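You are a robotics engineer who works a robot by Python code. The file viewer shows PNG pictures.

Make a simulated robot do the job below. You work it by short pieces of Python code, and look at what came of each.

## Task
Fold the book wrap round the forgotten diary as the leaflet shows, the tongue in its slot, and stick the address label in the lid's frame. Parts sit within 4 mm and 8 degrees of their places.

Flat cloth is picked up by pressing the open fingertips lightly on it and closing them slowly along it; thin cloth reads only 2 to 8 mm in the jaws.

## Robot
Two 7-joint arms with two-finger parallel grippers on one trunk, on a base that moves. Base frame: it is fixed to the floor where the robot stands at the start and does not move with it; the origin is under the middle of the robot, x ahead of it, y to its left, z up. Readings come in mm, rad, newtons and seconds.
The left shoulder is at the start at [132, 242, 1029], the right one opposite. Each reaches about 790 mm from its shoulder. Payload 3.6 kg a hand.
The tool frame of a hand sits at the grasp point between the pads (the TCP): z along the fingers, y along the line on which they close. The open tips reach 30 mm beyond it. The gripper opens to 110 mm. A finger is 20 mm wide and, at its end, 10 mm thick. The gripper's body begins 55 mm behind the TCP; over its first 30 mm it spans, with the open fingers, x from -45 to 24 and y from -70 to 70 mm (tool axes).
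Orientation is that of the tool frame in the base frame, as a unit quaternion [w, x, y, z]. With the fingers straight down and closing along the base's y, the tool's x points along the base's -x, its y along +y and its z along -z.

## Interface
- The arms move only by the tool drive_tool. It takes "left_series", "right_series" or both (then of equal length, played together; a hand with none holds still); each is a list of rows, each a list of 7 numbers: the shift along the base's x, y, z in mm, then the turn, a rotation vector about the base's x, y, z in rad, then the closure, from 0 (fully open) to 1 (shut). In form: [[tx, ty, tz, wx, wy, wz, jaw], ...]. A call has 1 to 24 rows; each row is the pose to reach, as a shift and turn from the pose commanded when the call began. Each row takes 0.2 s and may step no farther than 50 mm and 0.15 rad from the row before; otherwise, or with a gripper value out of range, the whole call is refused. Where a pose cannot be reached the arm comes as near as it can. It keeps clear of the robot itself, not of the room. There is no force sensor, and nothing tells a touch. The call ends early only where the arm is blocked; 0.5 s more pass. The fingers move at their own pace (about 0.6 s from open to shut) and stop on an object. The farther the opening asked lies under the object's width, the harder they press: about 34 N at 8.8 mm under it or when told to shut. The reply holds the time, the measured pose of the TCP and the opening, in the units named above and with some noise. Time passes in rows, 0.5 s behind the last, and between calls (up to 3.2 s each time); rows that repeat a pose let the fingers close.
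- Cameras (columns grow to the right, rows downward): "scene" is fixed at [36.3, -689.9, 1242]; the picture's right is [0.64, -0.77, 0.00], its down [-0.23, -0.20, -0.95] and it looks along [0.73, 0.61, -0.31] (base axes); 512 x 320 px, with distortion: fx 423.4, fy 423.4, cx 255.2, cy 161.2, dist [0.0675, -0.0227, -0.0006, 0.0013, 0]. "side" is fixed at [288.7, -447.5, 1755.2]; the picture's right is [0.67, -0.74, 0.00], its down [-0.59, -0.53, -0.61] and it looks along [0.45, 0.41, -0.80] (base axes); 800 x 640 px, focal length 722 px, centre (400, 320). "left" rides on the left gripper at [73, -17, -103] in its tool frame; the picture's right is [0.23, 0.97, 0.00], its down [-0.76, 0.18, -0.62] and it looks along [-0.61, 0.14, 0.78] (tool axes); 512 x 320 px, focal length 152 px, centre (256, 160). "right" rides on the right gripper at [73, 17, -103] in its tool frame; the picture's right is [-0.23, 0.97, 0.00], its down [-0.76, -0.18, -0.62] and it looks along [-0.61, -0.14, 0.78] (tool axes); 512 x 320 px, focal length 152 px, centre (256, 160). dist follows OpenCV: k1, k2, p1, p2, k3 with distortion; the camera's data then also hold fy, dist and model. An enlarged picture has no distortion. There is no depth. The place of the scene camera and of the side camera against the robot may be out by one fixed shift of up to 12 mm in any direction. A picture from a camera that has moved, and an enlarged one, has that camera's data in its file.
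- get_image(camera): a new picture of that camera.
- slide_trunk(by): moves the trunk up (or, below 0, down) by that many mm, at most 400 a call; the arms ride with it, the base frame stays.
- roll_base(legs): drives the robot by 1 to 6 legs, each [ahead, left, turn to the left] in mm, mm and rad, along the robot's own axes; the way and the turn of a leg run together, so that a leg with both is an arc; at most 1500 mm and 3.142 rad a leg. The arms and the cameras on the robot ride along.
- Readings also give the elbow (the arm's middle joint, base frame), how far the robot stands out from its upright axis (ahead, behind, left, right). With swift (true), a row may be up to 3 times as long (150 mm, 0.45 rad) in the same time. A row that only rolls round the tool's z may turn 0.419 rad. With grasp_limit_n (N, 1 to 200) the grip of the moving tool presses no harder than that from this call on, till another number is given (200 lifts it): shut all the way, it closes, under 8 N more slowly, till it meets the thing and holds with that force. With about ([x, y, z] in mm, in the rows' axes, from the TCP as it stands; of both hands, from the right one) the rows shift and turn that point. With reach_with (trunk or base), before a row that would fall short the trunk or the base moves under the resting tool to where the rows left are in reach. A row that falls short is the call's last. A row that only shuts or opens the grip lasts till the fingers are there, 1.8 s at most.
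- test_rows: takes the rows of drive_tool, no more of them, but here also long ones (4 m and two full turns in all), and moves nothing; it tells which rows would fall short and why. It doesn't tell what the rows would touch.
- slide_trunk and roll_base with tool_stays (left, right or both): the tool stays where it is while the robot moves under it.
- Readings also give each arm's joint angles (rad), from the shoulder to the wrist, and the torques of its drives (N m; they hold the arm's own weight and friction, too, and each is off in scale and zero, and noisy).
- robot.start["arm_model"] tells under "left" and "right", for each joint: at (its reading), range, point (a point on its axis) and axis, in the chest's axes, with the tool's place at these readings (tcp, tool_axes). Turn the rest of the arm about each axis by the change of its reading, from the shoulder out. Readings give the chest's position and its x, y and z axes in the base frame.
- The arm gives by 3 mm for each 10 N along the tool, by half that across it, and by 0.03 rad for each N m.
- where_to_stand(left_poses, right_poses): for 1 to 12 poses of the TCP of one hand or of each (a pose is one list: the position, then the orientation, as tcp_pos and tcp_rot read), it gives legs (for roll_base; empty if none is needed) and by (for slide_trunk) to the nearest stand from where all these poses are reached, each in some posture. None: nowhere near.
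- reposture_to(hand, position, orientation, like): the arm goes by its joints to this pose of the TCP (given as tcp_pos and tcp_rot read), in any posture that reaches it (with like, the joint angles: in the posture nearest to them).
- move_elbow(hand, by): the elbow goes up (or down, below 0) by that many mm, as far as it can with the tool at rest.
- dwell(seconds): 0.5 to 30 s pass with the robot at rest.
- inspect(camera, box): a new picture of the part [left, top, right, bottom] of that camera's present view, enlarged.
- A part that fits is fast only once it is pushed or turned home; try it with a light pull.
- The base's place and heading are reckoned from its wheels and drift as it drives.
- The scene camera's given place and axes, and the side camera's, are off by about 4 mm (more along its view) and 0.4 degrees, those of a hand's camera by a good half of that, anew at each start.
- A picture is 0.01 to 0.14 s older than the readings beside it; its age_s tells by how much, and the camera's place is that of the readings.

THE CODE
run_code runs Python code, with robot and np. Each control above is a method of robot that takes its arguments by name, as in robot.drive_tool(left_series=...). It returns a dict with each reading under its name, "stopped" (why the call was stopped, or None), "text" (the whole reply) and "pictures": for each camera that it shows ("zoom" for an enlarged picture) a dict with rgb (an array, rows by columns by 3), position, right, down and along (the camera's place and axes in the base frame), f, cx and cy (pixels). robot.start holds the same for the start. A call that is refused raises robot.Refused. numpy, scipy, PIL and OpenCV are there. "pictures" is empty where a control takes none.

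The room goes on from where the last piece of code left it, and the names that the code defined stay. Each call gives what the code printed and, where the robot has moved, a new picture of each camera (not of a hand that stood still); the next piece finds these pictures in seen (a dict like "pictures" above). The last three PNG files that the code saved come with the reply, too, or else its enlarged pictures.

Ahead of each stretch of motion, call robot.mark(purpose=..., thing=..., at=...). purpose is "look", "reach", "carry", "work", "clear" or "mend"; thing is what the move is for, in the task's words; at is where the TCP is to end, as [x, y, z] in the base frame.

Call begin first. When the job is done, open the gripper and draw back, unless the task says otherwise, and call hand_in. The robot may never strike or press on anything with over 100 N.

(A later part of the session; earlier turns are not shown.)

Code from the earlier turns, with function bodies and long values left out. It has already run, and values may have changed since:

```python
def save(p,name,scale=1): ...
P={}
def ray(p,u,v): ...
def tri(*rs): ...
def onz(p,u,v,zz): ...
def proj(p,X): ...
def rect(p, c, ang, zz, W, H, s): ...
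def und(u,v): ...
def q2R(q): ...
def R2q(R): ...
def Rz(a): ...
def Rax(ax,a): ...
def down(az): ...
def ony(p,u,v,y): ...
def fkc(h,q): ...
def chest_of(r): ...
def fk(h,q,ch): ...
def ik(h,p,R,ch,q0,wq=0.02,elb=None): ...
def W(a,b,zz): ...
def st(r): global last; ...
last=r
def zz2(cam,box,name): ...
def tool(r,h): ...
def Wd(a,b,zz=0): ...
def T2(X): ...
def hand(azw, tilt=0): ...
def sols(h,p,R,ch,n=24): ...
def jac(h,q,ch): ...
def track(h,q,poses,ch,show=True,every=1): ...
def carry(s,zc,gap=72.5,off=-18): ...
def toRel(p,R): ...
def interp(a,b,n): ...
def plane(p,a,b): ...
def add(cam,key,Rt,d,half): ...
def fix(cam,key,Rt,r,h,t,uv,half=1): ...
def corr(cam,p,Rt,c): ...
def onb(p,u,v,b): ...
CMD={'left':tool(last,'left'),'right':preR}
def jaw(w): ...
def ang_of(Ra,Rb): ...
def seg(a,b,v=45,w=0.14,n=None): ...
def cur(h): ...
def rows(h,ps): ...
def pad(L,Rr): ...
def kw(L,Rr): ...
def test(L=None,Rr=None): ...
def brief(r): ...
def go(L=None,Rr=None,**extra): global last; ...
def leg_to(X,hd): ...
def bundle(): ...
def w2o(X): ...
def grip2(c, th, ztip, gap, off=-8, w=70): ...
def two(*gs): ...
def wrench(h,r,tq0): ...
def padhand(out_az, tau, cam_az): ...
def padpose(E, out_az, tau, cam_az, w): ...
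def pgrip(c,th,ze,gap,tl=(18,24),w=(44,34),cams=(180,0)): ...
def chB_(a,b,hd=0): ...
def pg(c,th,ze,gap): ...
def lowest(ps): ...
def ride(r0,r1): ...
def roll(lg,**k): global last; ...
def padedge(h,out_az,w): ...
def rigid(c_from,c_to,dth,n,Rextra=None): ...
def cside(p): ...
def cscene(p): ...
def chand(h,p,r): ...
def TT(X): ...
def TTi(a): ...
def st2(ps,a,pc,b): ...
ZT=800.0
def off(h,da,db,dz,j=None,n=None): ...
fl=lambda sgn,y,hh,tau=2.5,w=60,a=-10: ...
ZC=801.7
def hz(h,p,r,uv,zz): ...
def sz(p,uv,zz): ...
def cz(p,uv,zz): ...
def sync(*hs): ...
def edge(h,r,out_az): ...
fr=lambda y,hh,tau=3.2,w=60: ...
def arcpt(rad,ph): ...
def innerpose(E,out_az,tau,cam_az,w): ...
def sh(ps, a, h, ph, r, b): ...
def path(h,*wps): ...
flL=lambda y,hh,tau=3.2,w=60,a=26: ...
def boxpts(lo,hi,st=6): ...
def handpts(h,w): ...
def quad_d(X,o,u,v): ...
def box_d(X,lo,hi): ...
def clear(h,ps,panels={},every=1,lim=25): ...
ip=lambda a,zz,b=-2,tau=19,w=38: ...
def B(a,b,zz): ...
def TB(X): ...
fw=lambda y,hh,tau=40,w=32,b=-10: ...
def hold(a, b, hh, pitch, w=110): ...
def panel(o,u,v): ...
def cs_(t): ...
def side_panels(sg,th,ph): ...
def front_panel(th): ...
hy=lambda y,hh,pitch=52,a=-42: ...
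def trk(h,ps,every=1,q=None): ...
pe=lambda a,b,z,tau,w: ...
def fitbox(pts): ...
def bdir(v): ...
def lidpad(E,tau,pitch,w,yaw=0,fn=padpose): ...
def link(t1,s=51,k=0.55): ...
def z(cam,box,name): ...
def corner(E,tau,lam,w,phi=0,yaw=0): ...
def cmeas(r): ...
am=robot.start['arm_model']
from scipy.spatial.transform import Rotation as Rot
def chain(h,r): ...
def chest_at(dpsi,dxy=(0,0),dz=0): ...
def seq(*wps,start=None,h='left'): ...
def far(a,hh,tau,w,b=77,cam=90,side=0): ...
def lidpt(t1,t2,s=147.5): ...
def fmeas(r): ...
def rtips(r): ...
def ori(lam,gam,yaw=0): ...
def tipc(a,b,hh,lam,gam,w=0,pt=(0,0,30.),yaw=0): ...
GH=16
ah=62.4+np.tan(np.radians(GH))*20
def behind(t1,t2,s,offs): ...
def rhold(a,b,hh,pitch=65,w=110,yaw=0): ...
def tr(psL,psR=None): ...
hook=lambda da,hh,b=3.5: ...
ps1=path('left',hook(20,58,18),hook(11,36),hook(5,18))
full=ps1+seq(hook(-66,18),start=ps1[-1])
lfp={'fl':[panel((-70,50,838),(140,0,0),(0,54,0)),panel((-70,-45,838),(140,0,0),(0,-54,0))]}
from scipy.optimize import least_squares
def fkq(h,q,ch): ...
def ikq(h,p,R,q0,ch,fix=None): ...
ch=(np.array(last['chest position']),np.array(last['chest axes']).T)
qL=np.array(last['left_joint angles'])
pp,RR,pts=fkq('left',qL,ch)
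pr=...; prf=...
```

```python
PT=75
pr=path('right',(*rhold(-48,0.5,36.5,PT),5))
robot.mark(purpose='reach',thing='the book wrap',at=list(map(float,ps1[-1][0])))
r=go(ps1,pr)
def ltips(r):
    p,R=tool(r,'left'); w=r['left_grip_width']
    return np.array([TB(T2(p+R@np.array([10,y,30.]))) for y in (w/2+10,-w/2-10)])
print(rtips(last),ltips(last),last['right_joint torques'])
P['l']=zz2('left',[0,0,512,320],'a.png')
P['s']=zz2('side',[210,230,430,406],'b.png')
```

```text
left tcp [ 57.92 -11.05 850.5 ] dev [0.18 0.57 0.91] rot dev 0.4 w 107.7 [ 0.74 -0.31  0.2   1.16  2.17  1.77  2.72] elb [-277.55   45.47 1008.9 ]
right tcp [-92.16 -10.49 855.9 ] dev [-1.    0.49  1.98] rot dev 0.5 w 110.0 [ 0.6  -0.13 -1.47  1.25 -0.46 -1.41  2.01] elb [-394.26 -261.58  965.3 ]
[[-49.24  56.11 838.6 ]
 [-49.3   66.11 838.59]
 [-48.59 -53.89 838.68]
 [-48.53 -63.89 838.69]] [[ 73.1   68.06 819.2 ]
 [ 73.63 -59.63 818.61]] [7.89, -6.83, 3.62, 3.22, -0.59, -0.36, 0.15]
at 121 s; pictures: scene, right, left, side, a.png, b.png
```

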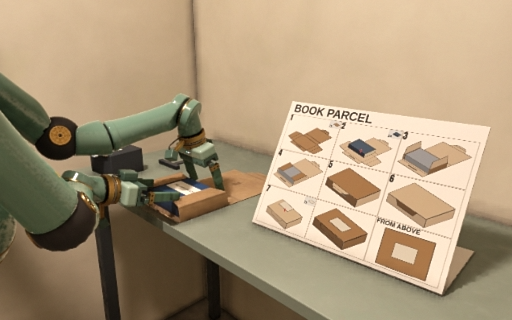

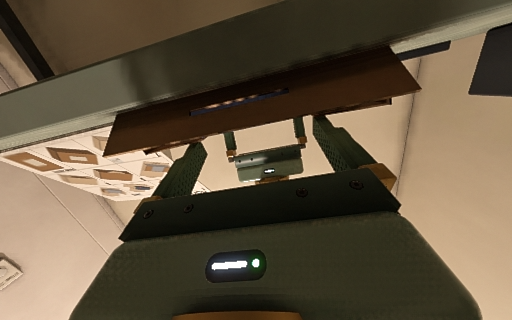

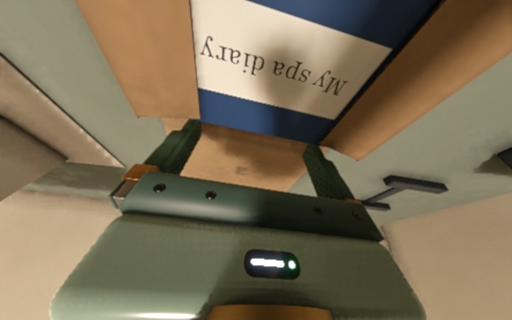

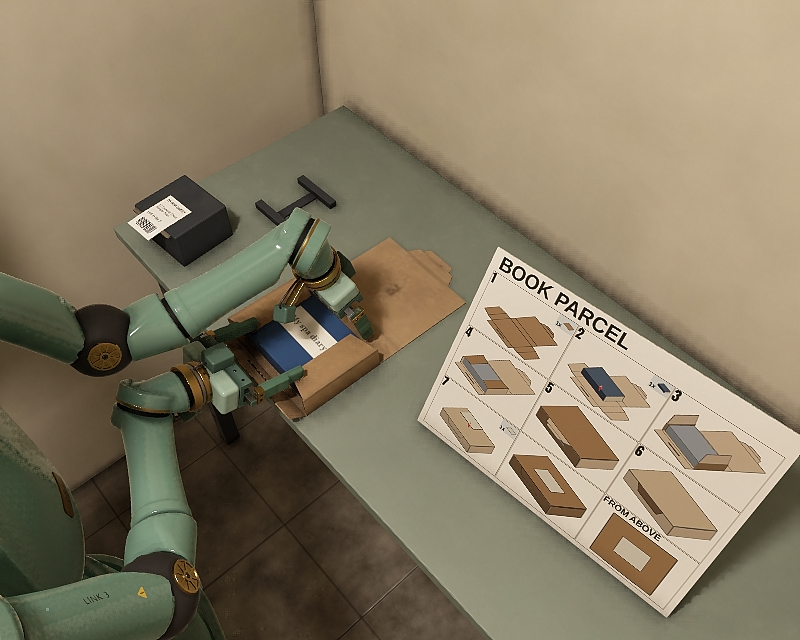

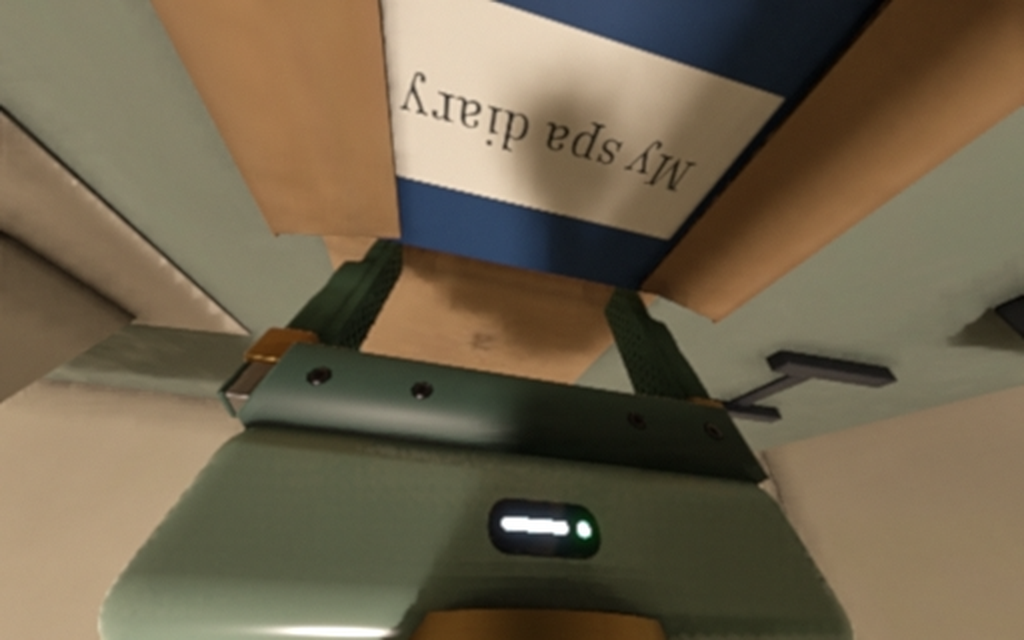

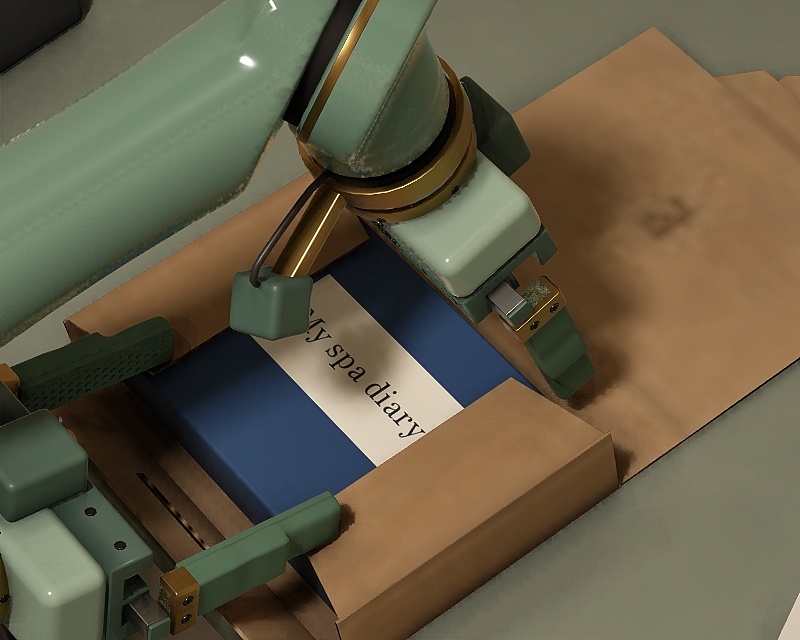

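```python
for n,uv,zz_ in [('Rflap inner',(401,239),838.5),('Lflap inner',(640,288),838.5),('Router',(277,234),838),('Louter',(716,320),838),('diary',(520,265),835)]: print(n,TB(hz('left',P['l'],last,uv,zz_)))
for n,uv,zz_ in [('Rflap inner',(511,378),838.5),('Router',(608,432),838),('Lfront outer',(65,323),838)]: print(n,TB(sz(P['s'],uv,zz_)))
```

```text
Rflap inner [ 57.87 -46.24 838.5 ]
Lflap inner [ 57.03  55.28 838.5 ]
Router [ 69.49 -95.03 838.  ]
Louter [ 67.75 102.72 838.  ]
diary [ 61.7    2.31 835.  ]
Rflap inner [ 57.73 -45.64 838.5 ]
Router [ 71.43 -94.39 838.  ]
Lfront outer [-71.19 105.27 838.  ]
at 121 s; pictures: none, as the robot has not moved
```

```python
psL=[hook(5-d,18) for d in (9,22,39,57,72)]
psR=[rhold(-48-d,0.5,36.0,PT) for d in (0,11,27,45,59.5)]
print(tr(psL,psR))
robot.mark(purpose='work',thing='the book wrap',at=list(map(float,psL[-1][0])))
r=go(psL,psR)
print(rtips(last),ltips(last),last['left_joint torques'],last['right_joint torques'])
P['l']=zz2('left',[0,0,512,320],'a.png')
P['s']=zz2('side',[180,230,460,454],'b.png')
P['r']=zz2('right',[56,20,456,270],'c.png')
```

```text
every row is in reach
left tcp [-13.39 -10.35 850.6 ] dev [ 0.84 -0.49  1.01] rot dev 0.3 w 107.6 [ 0.48 -0.15 -0.15  1.54  2.27  2.05  2.78] elb [-326.97   95.15  960.4 ]
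right tcp [-151.64   -8.53  854.8 ] dev [-1.    1.    1.38] rot dev 0.4 w 110.0 [ 0.49 -0.06 -1.51  1.42 -0.49 -1.54  2.01] elb [-425.89 -275.05  948.9 ]
[[-108.59   56.54  837.48]
 [-108.62   66.54  837.47]
 [-108.25  -53.46  837.6 ]
 [-108.22  -63.46  837.61]] [[  2.02  66.86 819.07]
 [  2.23 -60.74 818.93]] [11.48, -5.19, -1.19, 2.65, 0.16, 0.34, 0.0] [5.99, -7.19, 3.11, 3.39, -0.69, -0.37, 0.18]
at 123 s; pictures: scene, right, left, side, a.png, b.png, c.png
```

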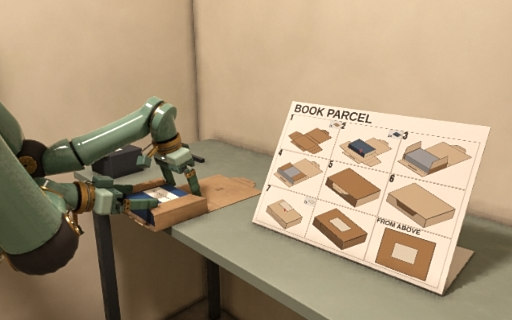

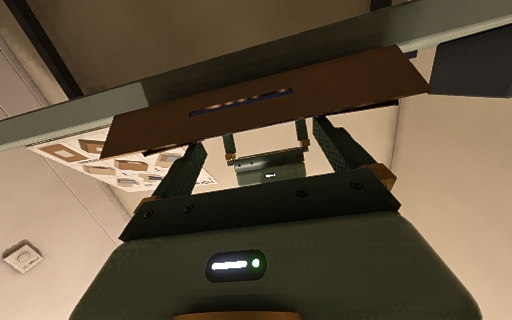

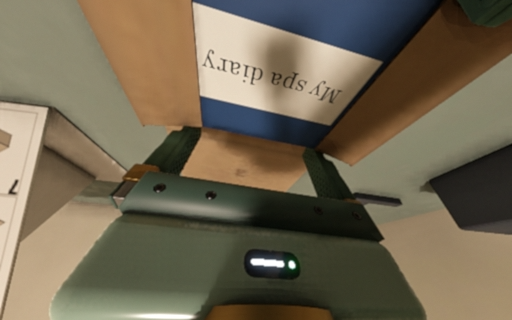

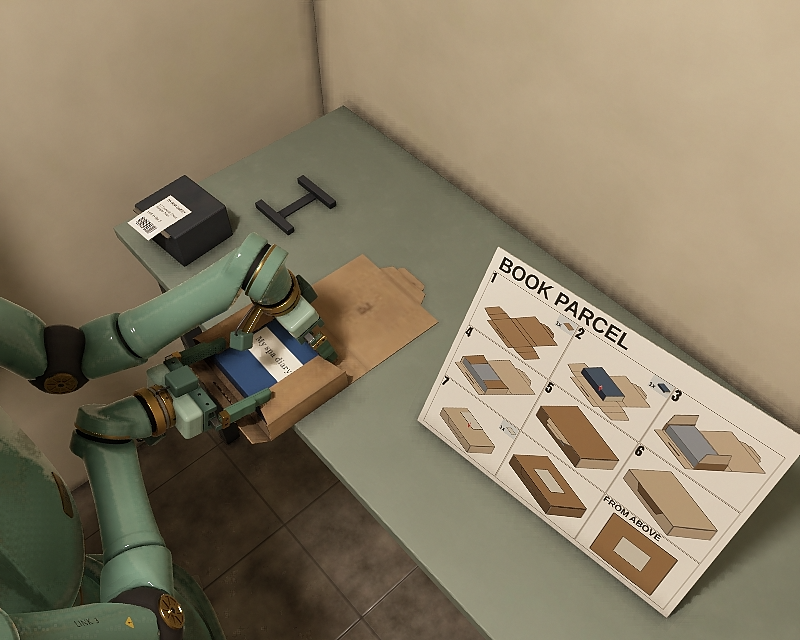

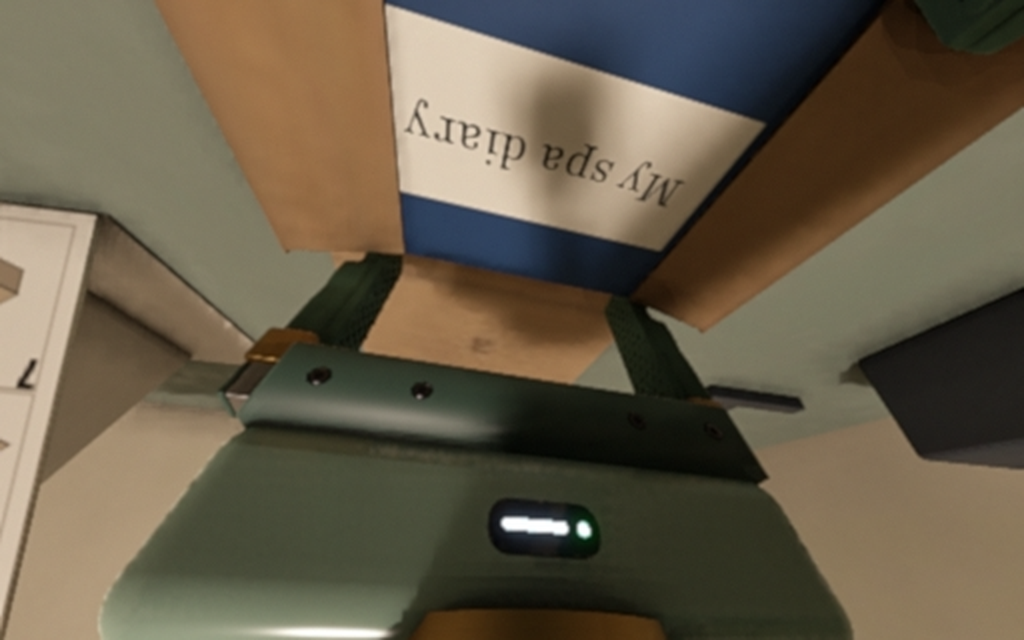

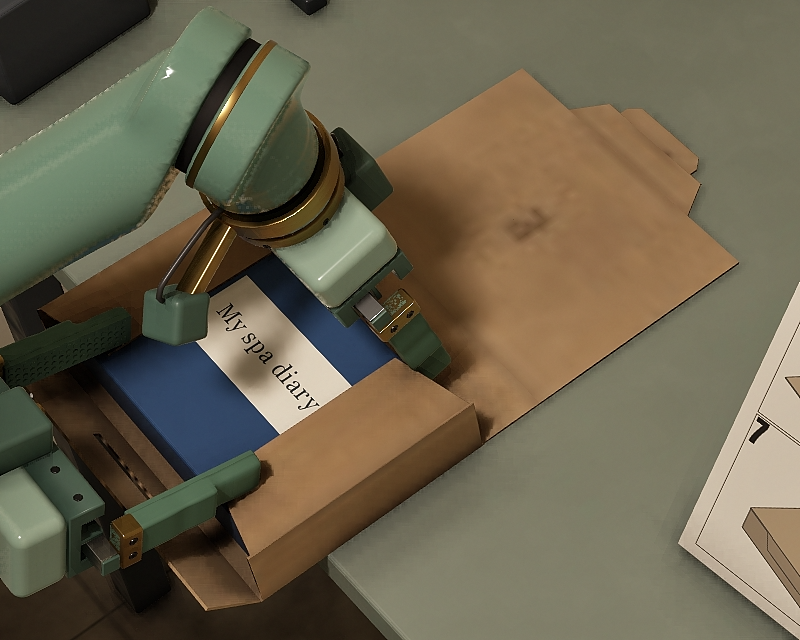

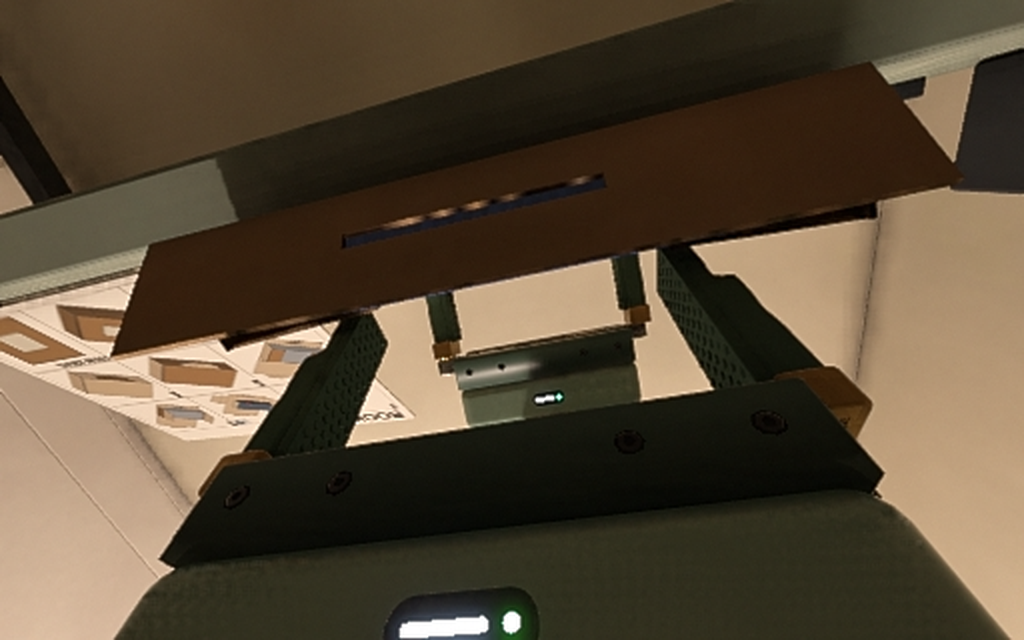

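```python
pts=[(sz(P['s'],(522,69),ZC),(260.5,99.7)),(sz(P['s'],(738,262),ZC),(260.9,-99.0)),(sz(P['s'],(263,599),800.8),(-72.4,-99.6)),(sz(P['s'],(484,443),800.5),(72.5,-100))]
BC,BY=fitbox(pts); BY=float(BY); print(BC,BY)
print('edge',sz(P['s'],(331,556),800.3),TB(sz(P['s'],(331,556),800.3)),sz(P['s'],(410,639),800.3))
print(rtips(last),ltips(last))
for n,uv,zz_ in [('Rflap inner',(397,358),837.5),('Router',(472,404),838),('Lfront outer',(37,309),838),('diary front',(97,378),835),('diary front',(183,476),835)]: print(n,TB(sz(P['s'],uv,zz_)))
for n,uv,zz_ in [('Rflap inner',(404,254),837.5),('Lflap inner',(630,299),837.5),('diary',(520,276),835)]: print(n,TB(hz('left',P['l'],last,uv,zz_)))
```

```text
res [[0.6, 0.6], [0.8, -0.0], [-0.7, 0.0], [-0.6, -0.6]]
[-78.4  -10.42] -1.5539667598201907
edge [-111.53 -111.3   800.3 ] [ -30.38 -101.74  800.3 ] [-110.82 -176.28  800.3 ]
[[-47.08  55.04 837.48]
 [-47.14  65.04 837.47]
 [-46.45 -54.96 837.6 ]
 [-46.39 -64.96 837.61]] [[ 63.5   65.66 819.07]
 [ 64.05 -61.94 818.93]]
Rflap inner [ 58.  -46.4 837.5]
Router [ 70.2  -96.01 838.  ]
Lfront outer [-71.69 106.98 838.  ]
diary front [-70.43  48.96 835.  ]
diary front [-69.25 -32.15 835.  ]
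Rflap inner [ 55.24 -44.71 837.5 ]
Lflap inner [ 54.06  56.1  837.5 ]
diary [ 56.59   4.72 835.  ]
at 123 s; pictures: none, as the robot has not moved
```

```python
P['s']=zz2('side',[190,315,340,435],'b.png')
```

```text
at 123 s; pictures: b.png
```

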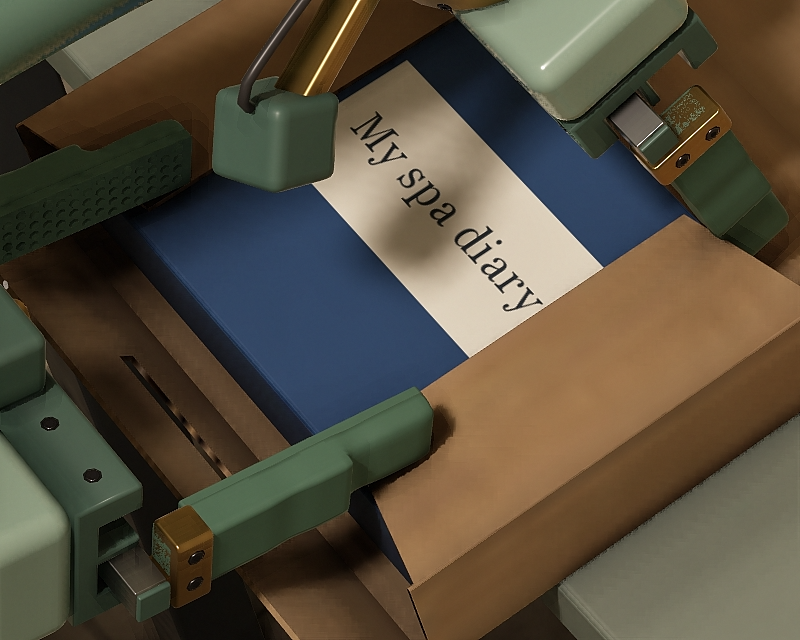

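```python
for n,uv,zz_ in [('diary front',(140,236),835),('diary front',(312,433),835),('diary rear',(625,146),835),('diary rear',(682,211),835),('label corner',(407,61),835),('Rflap inner rear',(684,215),837.5),('Rflap front outer',(412,587),838),('Lflap outer',(18,124),838),('Lpad corner',(190,182),837.5)]: print(n,TB(sz(P['s'],uv,zz_)))
print(TB(sz(P['s2'],(470,102),835))+np.array([-61.6,2.9,0]))
```

```text
diary front [-64.73  51.52 835.  ]
diary front [-63.85 -35.81 835.  ]
diary rear [ 59.65 -13.4  835.  ]
diary rear [ 58.47 -42.68 835.  ]
label corner [ 28.92  53.72 835.  ]
Rflap inner rear [ 57.21 -45.7  837.5 ]
Rflap front outer [-70.85 -95.46 838.  ]
Lflap outer [-71.26 106.41 838.  ]
Lpad corner [-44.21  56.49 837.5 ]
[ 33.53  56.06 835.  ]
at 123 s; pictures: none, as the robot has not moved
```

```python
BC=BC+np.array([-0.4,0])
e0=ltips(last).mean(0); print(e0)
psL=path('left',tipc(e0[0]+10,3,34,2,GH,105,(10,0,30.)),tipc(100,30,66,14,16,70),tipc(160,105,66,34,17,25),tipc(188,124,34,45,18,0))
n=len(psL)
psR=path('right',(*rhold(-53.0,0.5,36.0,PT),3))
psR=psR+[psR[-1]]*(n-len(psR)-2)+[rhold(-54,0.5,32.5,PT),rhold(-56.5,0.5,29,PT)]
print(n,tr(psL,psR)); trk('left',psL,4)
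lid0={'lid':[panel((73,-100,801.7),(188,0,0),(0,200,0))],'fl':[panel((-70,55,838),(140,0,0),(0,52,0))]}
clear('left',psL,lid0,lim=22)
```

```text
[ 64.17   1.87 819.  ]
8 every row is in reach
l 0 err 0.0 [ 0.53 -0.14 -0.13  1.53  2.3   2.08  2.74] elb [-314.6    97.76  964.6 ] wr [ -55.35   -0.34 1048.15]
l 4 err 0.0 [0.65 0.02 0.27 1.38 2.83 2.05 2.39] elb [-270.    150.15  982.33] wr [  10.2   168.12 1052.9 ]
l 7 err 0.0 [0.99 0.12 0.82 0.64 2.85 1.84 1.95] elb [-198.96  181.16 1053.56] wr [ 68.64 265.29 981.93]
0 [ -3.2   -8.42 865.58] f+/diary 13 f+/fl 3 f-/diary 10
1 [  5.47   7.95 879.78] f+/fl 15
2 [ 14.15  24.33 893.98] 
3 [ 35.16  51.94 892.58] 
4 [ 56.16  79.56 891.18] 
5 [ 77.17 107.17 889.78] 
6 [ 91.84 118.5  871.98] 
7 [106.51 129.82 854.17]
at 123 s; pictures: scene, side
```

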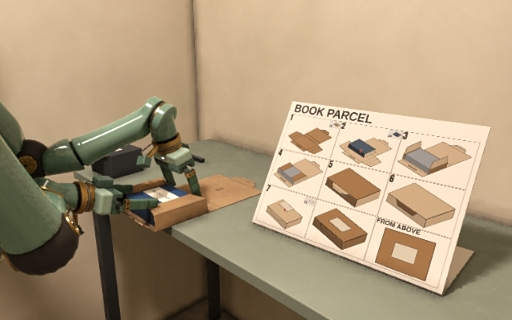

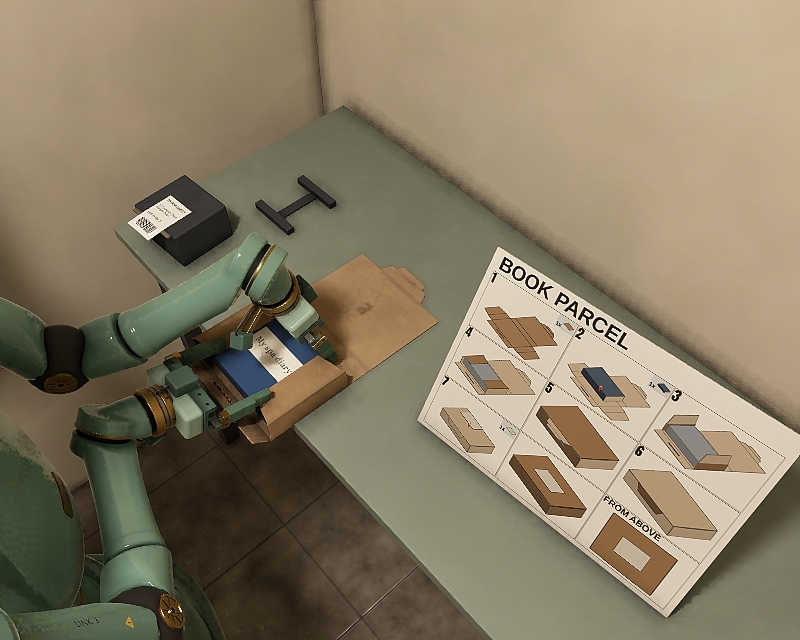

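```python
robot.mark(purpose='work',thing="the book wrap's lid",at=list(map(float,psL[-1][0])))
r=go(psL,psR)
print(rtips(last),last['right_joint torques'])
P['l']=zz2('left',[0,0,512,320],'a.png')
P['s']=zz2('side',[180,230,460,454],'b.png')
P['c']=zz2('scene',[100,130,280,242],'c.png')
```

```text
left tcp [104.51 129.81 852.6 ] dev [-2.   -0.02 -1.57] rot dev 0.3 w 0.2 [1.01 0.08 0.96 0.68 2.69 1.89 1.89] elb [-197.74  166.29 1054.6 ]
right tcp [-164.23   -6.25  850.7 ] dev [-2.58  1.42  4.28] rot dev 1.2 w 110.0 [ 0.47 -0.06 -1.53  1.42 -0.52 -1.56  2.04] elb [-436.83 -272.11  942.1 ]
[[-59.26  57.08 833.78]
 [-59.35  67.08 833.78]
 [-58.32 -52.92 833.78]
 [-58.23 -62.92 833.78]] [2.59, -3.58, 2.26, 1.09, 1.05, 0.35, 0.1]
at 125 s; pictures: scene, right, left, side, a.png, b.png, c.png
```

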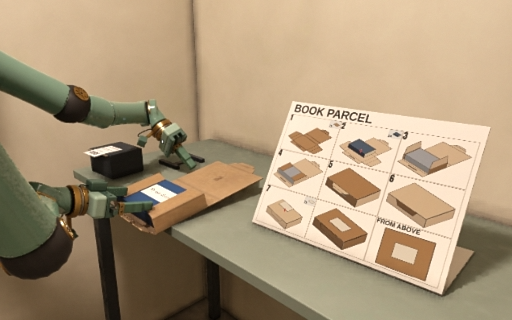

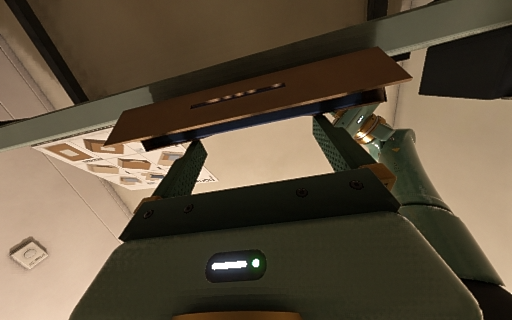

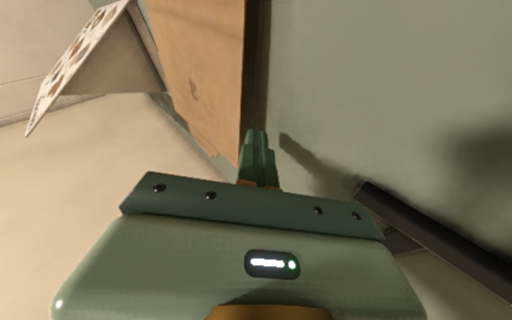

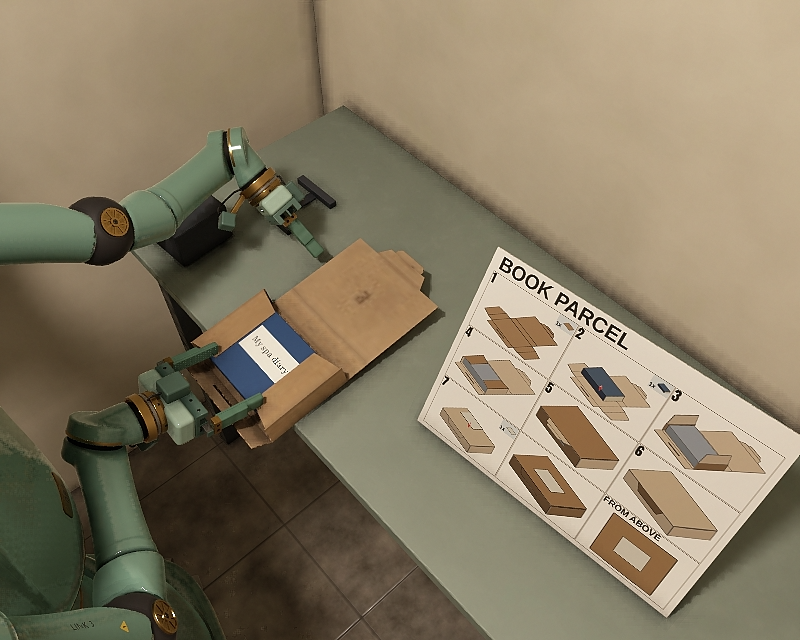

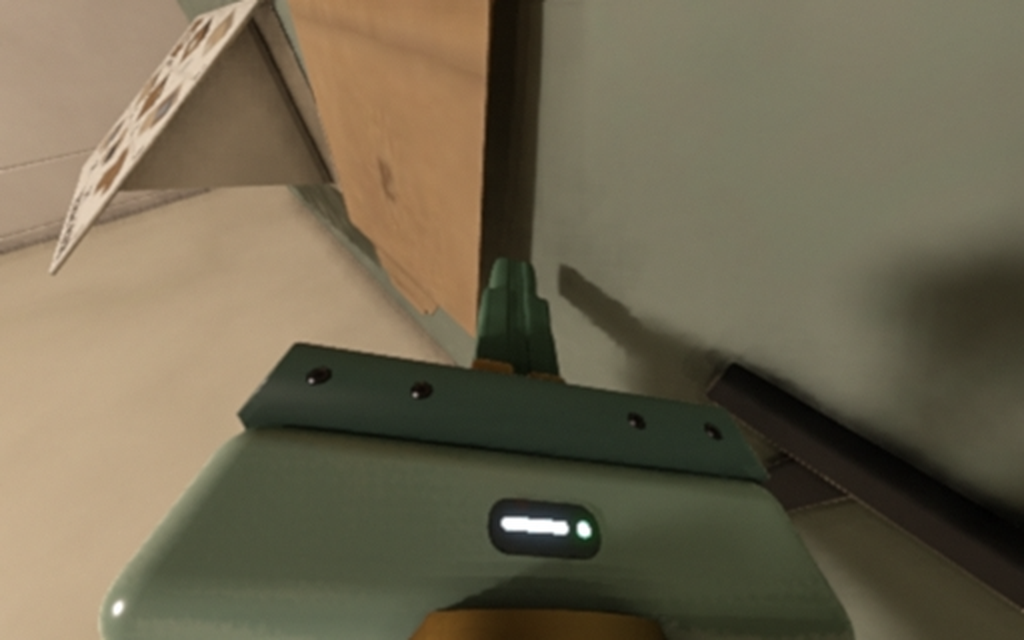

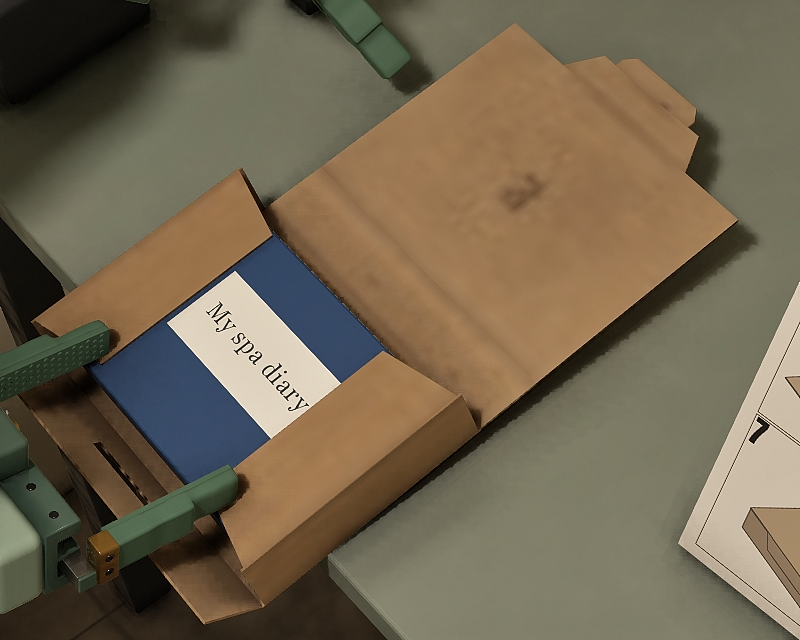

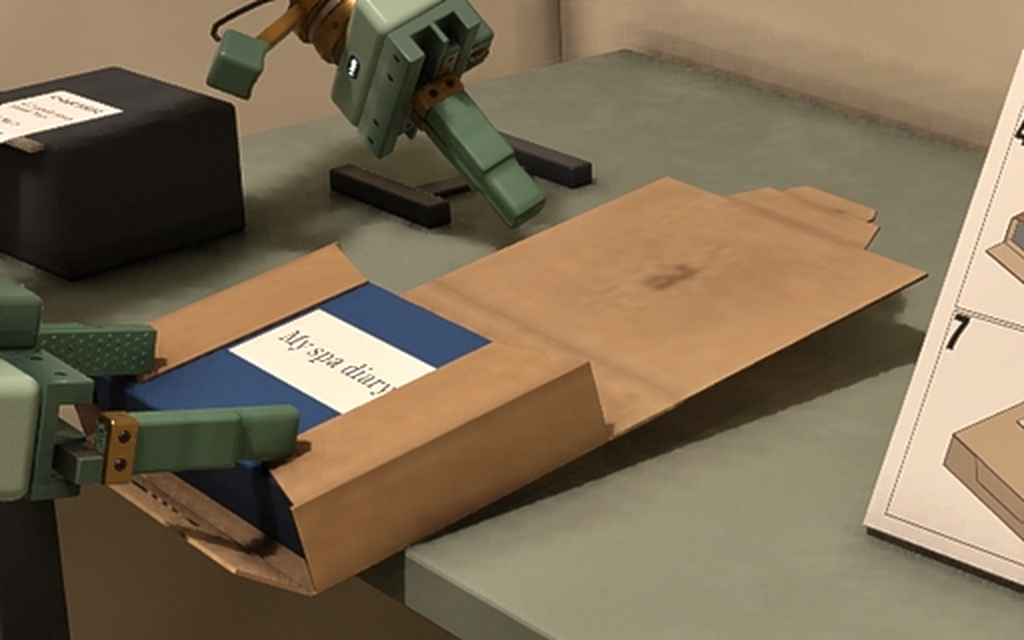

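```python
for n,a_,b_ in [('FL',(516,23),(668,177)),('FR',(737,219),(928,274)),('H1R',(480,430),(611,440)),('frontR',(263,607),(313,595)),('topRR',(461,395),(587,361))]:
    o=st2(P['s'],a_,P['c'],b_); print(n,o, TB(o[0]) if isinstance(o,tuple) else TB(o))
```

```text
FL (array([181.77,  81.83, 844.31]), np.float64(0.0)) [257.98  99.28 844.31]
FR (array([ 176.53, -116.05,  843.46]), np.float64(0.4)) [258.11 -98.67 843.46]
H1R (array([  -9.94, -112.23,  816.15]), np.float64(0.2)) [ 71.6  -99.91 816.15]
frontR (array([-154.3 , -108.83,  795.14]), np.float64(0.0)) [ -72.8  -100.42  795.14]
topRR (array([ -17.38, -108.37,  853.33]), np.float64(0.2)) [ 64.06 -96.25 853.33]
at 125 s; pictures: none, as the robot has not moved
```

```python
def fingerpts(w,which=(1,-1)):
    o=[]
    for s_ in which:
        for zz_ in np.arange(-55,30.1,1.0):
            t_=10 if zz_>0 else 15
            for x in (-10,10):
                for y in np.linspace(0,t_,6): o.append((x,s_*(w/2+y),zz_))
    return np.array(o)
def tobox(X): return np.array([TB(T2(x)) for x in X]) if False else (np.array([bdir((1,0,0)),bdir((0,1,0)),bdir((0,0,1))])@(X-W(*B(0,0,ZT))).T).T
def touch(t1,t2,s,b,lam,gam,w,pt,press=0):
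    a_,h_=lidpt(t1,t2,s); ph=np.radians(t1+t2); nrm=np.array([-np.sin(ph),0,np.cos(ph)])
    p,R,j=tipc(a_,b,h_,lam,gam,w,pt)
    X=tobox(p+fingerpts(w)@R.T); X=X[X[:,1]<=99.5]
    d=((X-np.array([a_,0,h_]))@nrm).max()+0.8-press
    return p-bdir(nrm)*d,R,j
ins=[tipc(192,110,17,45,18),tipc(194,90,16,45,18)]
SW=[(28,2,82,84,44,17,0),(45,14,82,82,41,14,0),(62,30,88,80,37,12,10),(73,46,97,76,33,14,44),(79,57,105,74,31,18,44),(82.5,63.5,110,74,30,22,44)]
sw=[touch(t1,t2,s,b,lam,gam,w,(0,-w/2,30.)) for t1,t2,s,b,lam,gam,w in SW]
psI=path('left',*ins); psS=seq(*sw,start=psI[-1])
print(len(psI),len(psS),tr(psI+psS,None)); trk('left',psI+psS,2)
for (t1,t2,*_),p in zip(SW,sw):
    a2,h2=lidpt(t1,t2,0); ph=np.radians(t1+t2); u=np.array([np.cos(ph),0,np.sin(ph)])
    print(t1,t2,np.round(tobox(np.array([p[0]+p[1]@np.array([0,0,30.])]))),end=' ')
    clear('left',[p],{'lid':[panel((a2,-100,ZT+h2),147.5*u,(0,200,0))],'tongue':[panel((a2+147.5*u[0],-54,ZT+h2+147.5*u[2]),35*u,(0,108,0))]},lim=25)
clear('left',psI,{},lim=25)
```

```text
2 9 every row is in reach
l 0 err 0.0 [1.05 0.12 1.01 0.48 2.72 1.71 1.93] elb [-189.02  180.52 1067.74] wr [ 72.25 251.18 964.96]
l 2 err 0.0 [1.07 0.06 0.99 0.52 2.68 1.7  2.  ] elb [-187.1   161.02 1071.12] wr [ 80.19 222.22 978.22]
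l 4 err 0.0 [ 0.97 -0.08  0.8   1.01  2.53  2.13  1.98] elb [-210.35  116.99 1045.77] wr [  63.01  212.2  1041.21]
l 6 err 0.0 [ 0.73 -0.1   0.53  1.52  2.39  2.63  1.91] elb [-258.74  116.31  996.04] wr [  -0.75  203.98 1093.86]
l 8 err 0.0 [ 0.51 -0.07  0.42  1.83  2.37  2.77  1.89] elb [-311.99  132.89  957.88] wr [ -67.92  203.68 1096.56]
l 10 err 0.0 [ 0.31 -0.25  0.48  2.12  2.39  2.61  1.83] elb [-382.5    92.34  939.95] wr [-148.41  194.64 1076.16]
28 2 [[199.  84.  27.]] 0 [116.56  89.16 847.52] f+/table 17 f+/lid 15 f-/table 24 f-/lid 1
45 14 [[176.  82.  80.]] 0 [ 94.31  86.6  902.08] f+/lid 13 f-/lid 1 body/lid 19
62 30 [[109.  84. 122.]] 0 [ 27.69  88.78 945.43] f+/lid 8 f-/lid 1 body/lid 16
73 46 [[ 50.  94. 118.]] 0 [-32.19  99.15 941.95] f+/lid 13 f-/lid 1
79 57 [[ 15.  93. 109.]] 0 [-68.52  97.65 933.81] f+/lid 12 f-/lid 1
82.5 63.5 [[ -4.  93. 100.]] 0 [-89.37  97.96 923.6 ] f+/lid 12 f-/lid 1
0 [110.13 115.72 837.17] f+/table 7 f-/table 14 body/batten 15
1 [111.59  95.67 836.17] f+/table 6 f-/table 13 body/table 24 body/batten 21
at 125 s; pictures: scene, side
```

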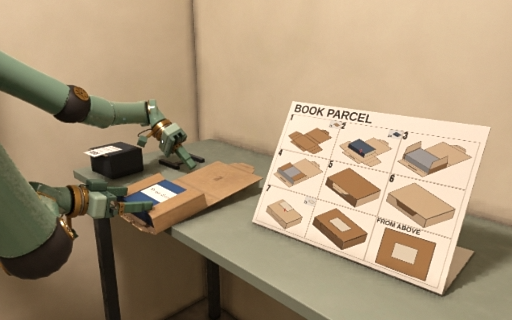

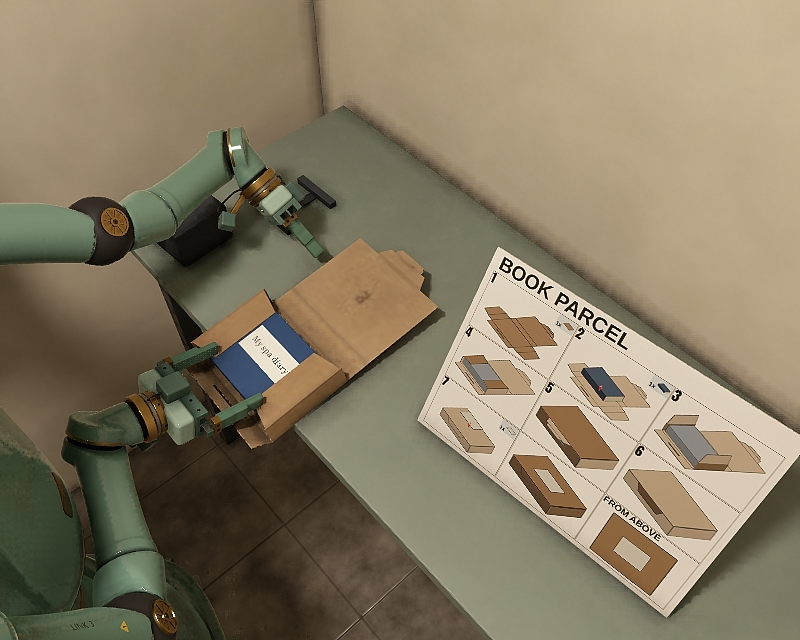

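```python
psL=psI+[tipc(195,85,21,45,17.5)]
psR=[(CMD['right'][0],CMD['right'][1],0.0)]*2+[rhold(-53,0.5,34,PT),rhold(-42,0.5,35.5,PT),rhold(-25,0.5,35,PT),rhold(-9,0.5,33,PT)]
print(tr(psL+[psL[-1]]*3,psR))
robot.mark(purpose='work',thing="the book wrap's lid",at=list(map(float,psL[-1][0])))
r=go(psL,psR)
print(rtips(last),last['right_joint torques'],last['left_joint torques'])
P['l']=zz2('left',[0,0,512,320],'a.png')
P['s']=zz2('side',[180,210,460,434],'b.png')
P['c']=zz2('scene',[100,130,280,242],'c.png')
```

```text
every row is in reach
left tcp [111.48  91.81 842.5 ] dev [-1.15  1.17  1.27] rot dev 0.3 w 0.2 [1.09 0.02 1.18 0.57 2.51 1.74 1.91] elb [-186.51  152.33 1068.7 ]
right tcp [-114.77   -7.4   854.9 ] dev [-0.61  1.56  4.48] rot dev 1.0 w 110.0 [ 0.56 -0.11 -1.5   1.31 -0.47 -1.47  2.03] elb [-402.49 -267.72  956.5 ]
[[ -9.78  57.21 837.81]
 [ -9.85  67.21 837.79]
 [ -8.96 -52.79 838.  ]
 [ -8.89 -62.79 838.02]] [5.07, -4.81, 2.7, 1.46, 0.41, 0.17, 0.2] [19.76, 2.2, -3.14, 1.4, 0.94, 0.72, 0.07]
at 127 s; pictures: scene, right, left, side, a.png, b.png, c.png
```

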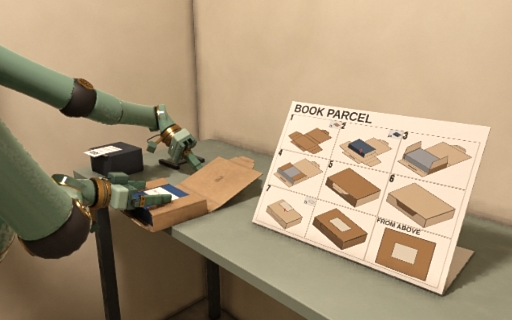

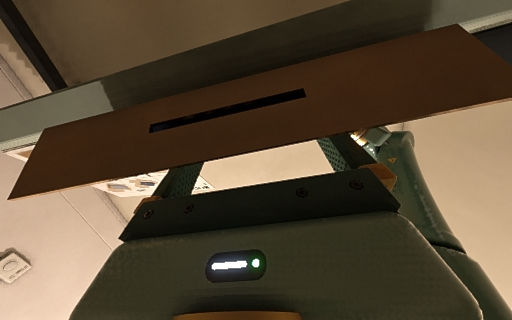

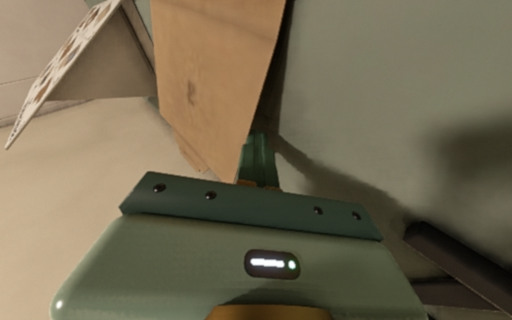

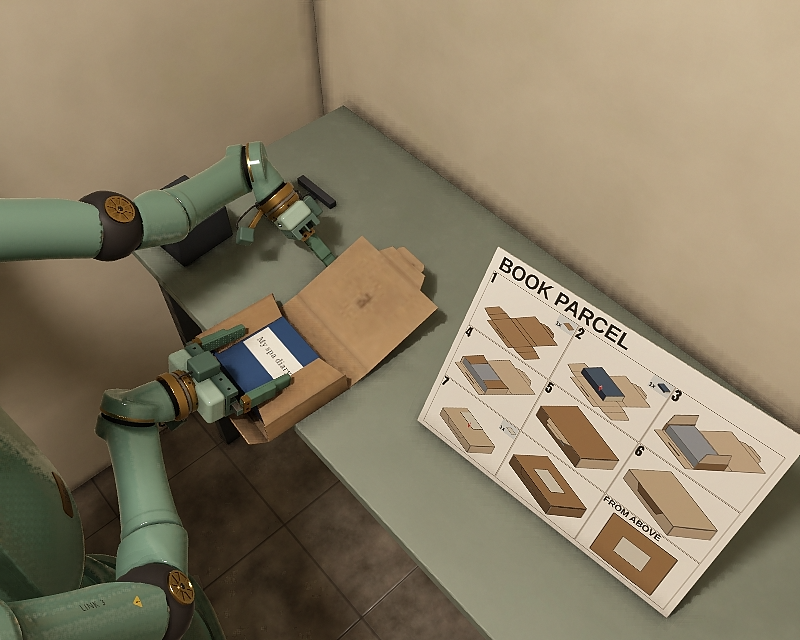

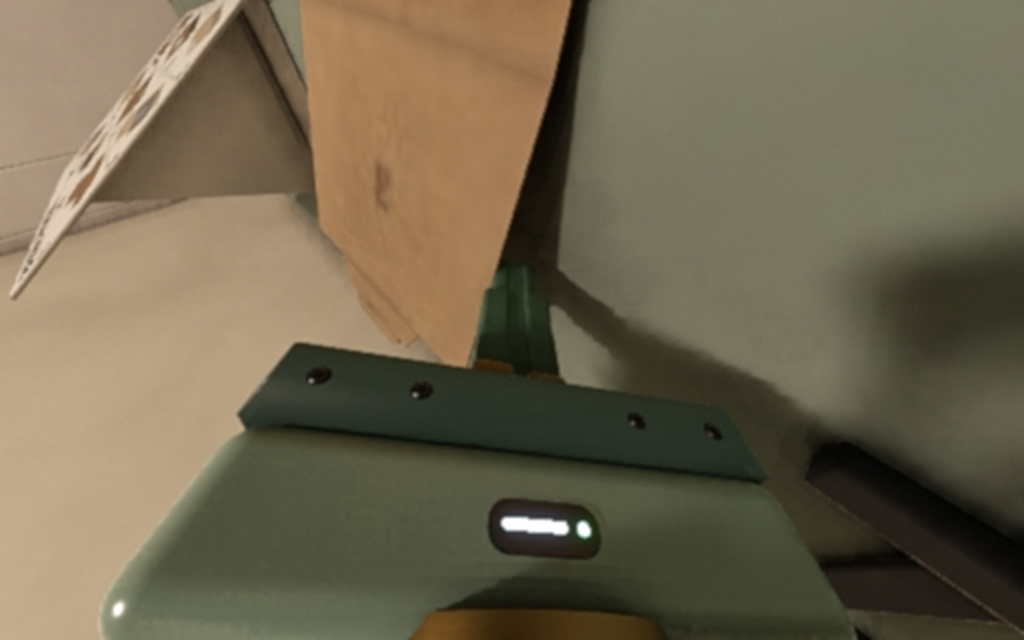

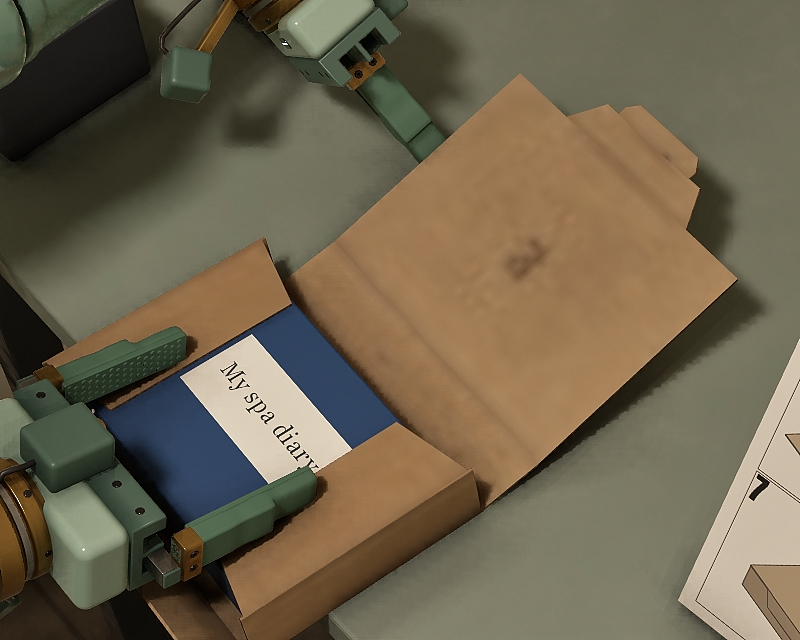

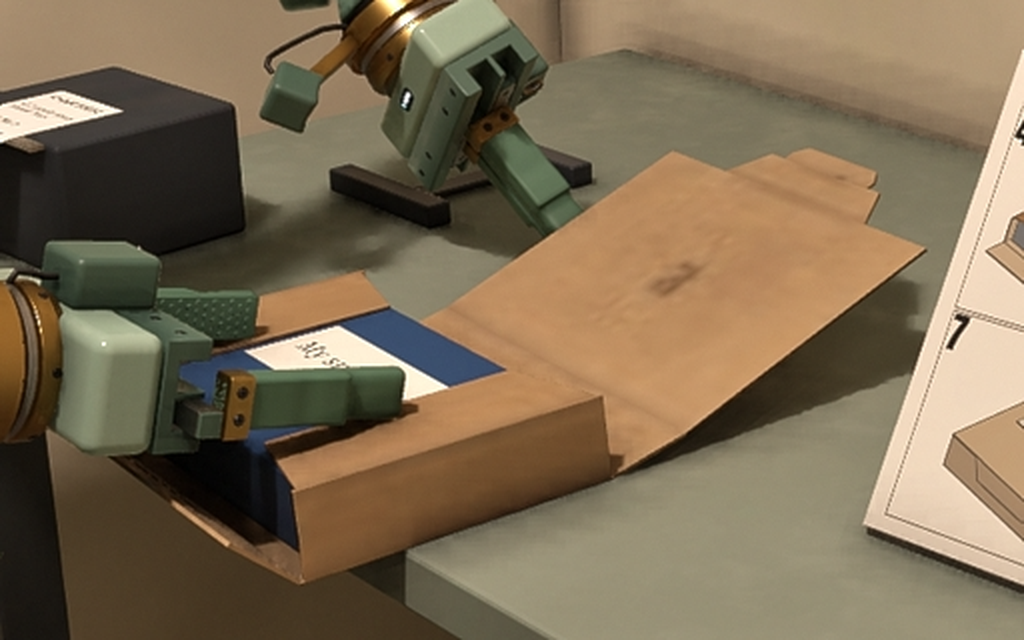

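```python
for n,a_,b_ in [('FL',(520,73),(672,152)),('FR',(737,280),(926,249)),('H2R',(540,462),(682,437)),('H1R',(487,507),(615,476)),('topRR',(472,470),(602,397)),('tipR',(697,157),(876,173))]:
    o=st2(P['s'],a_,P['c'],b_); print(n,o[1], TB(o[0]))
```

```text
FL 0.1 [253.66  89.25 861.38]
FR 0.2 [ 245.44 -110.88  862.3 ]
H2R 1.0 [ 108.68 -102.88  807.17]
H1R 0.7 [  71.39 -103.53  800.74]
topRR 0.3 [  67.72 -100.02  837.1 ]
tipR 0.2 [282.01 -36.81 873.45]
at 127 s; pictures: none, as the robot has not moved
```

```python
pts=[(st2(P['s'],(520,73),P['c'],(672,152))[0],(249.8,99.7)),(st2(P['s'],(737,280),P['c'],(926,249))[0],(250,-99.3)),(st2(P['s'],(487,507),P['c'],(615,476))[0],(72.5,-100))]
BC,BY=fitbox(pts); BY=float(BY); print(BC,BY,rtips(last))
SW=[(18,19,84,84,45,17,0),(30,30,86,81,42,13,0),(44,43,90,79,38,10,0),(57,54,97,76,34,13,25),(67,63,105,74,31,18,44),(75,70,110,74,30,22,44)]
sw=[touch(t1,t2,s,b,lam,gam,w,(0,-w/2,30.)) for t1,t2,s,b,lam,gam,w in SW]
psS=path('left',*sw)
print(len(psS),tr(psS,None)); trk('left',psS,3)
for (t1,t2,*_),p in zip(SW,sw):
    a2,h2=lidpt(t1,t2,0); ph=np.radians(t1+t2); u=np.array([np.cos(ph),0,np.sin(ph)])
    print(t1,t2,np.round(tobox(np.array([p[0]+p[1]@np.array([0,0,30.])]))),end=' ')
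    pn={'lid':[panel((a2,-100,ZT+h2),147.5*u,(0,200,0))],'tongue':[panel((a2+147.5*u[0],-54,ZT+h2+147.5*u[2]),35*u,(0,108,0))]}
    clear('left',[p],pn,lim=25)
clear('right',[(*tool(last,'right'),0)],pn,lim=45)
```

```text
res [[0.5, -0.4], [1.5, 0.8], [-1.9, -0.4]]
[-78.06 -11.81] -3.7084597452128936 [[-12.75  58.14 837.81]
 [-13.2   68.13 837.79]
 [ -7.8  -51.74 838.  ]
 [ -7.35 -61.73 838.02]]
9 every row is in reach
l 0 err 0.5 [1.2  0.17 1.2  0.19 2.53 1.53 2.03] elb [-170.15  195.98 1103.39] wr [ 92.05 217.08 982.45]
l 3 err 45.5 [1.32 0.18 1.16 0.18 2.26 1.83 2.09] elb [-156.39  194.05 1138.28] wr [ 118.13  209.64 1047.65]
l 6 err 116.8 [1.34 0.18 1.1  0.18 2.06 2.13 1.96] elb [-153.94  195.26 1146.55] wr [ 122.85  212.09 1063.34]
l 8 err 182.1 [1.23 0.22 1.16 0.18 2.06 2.16 1.75] elb [-166.55  209.44 1114.8 ] wr [  98.58  239.31 1002.4 ]
18 19 [[201.  84.  33.]] 0 [123.19  80.58 853.77] f+/table 24 f+/lid 14 f-/lid 1
30 30 [[183.  81.  77.]] 0 [106.    77.54 898.57] f+/lid 12 f-/lid 2 body/lid 19
44 43 [[128.  79. 118.]] 0 [ 52.17  77.42 940.8 ] f+/lid 6 f-/lid 1 body/lid 17
57 54 [[ 74.  86. 123.]] 0 [ -3.58  86.72 947.12] f+/lid 1 f-/lid 3 body/lid 24
67 63 [[ 32.  93. 114.]] 0 [-46.7   94.69 938.41] f+/lid 12 f-/lid 1
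75 70 [[  3.  93. 100.]] 0 [-78.15  96.47 924.15] f+/lid 12 f-/lid 1
0 [-114.77   -7.4   854.9 ] f+/table 38 f+/diary 3 f+/lid 38 f-/table 38 f-/diary 3 f-/lid 35 body/diary 30 body/tongue 35
at 127 s; pictures: scene, side
```

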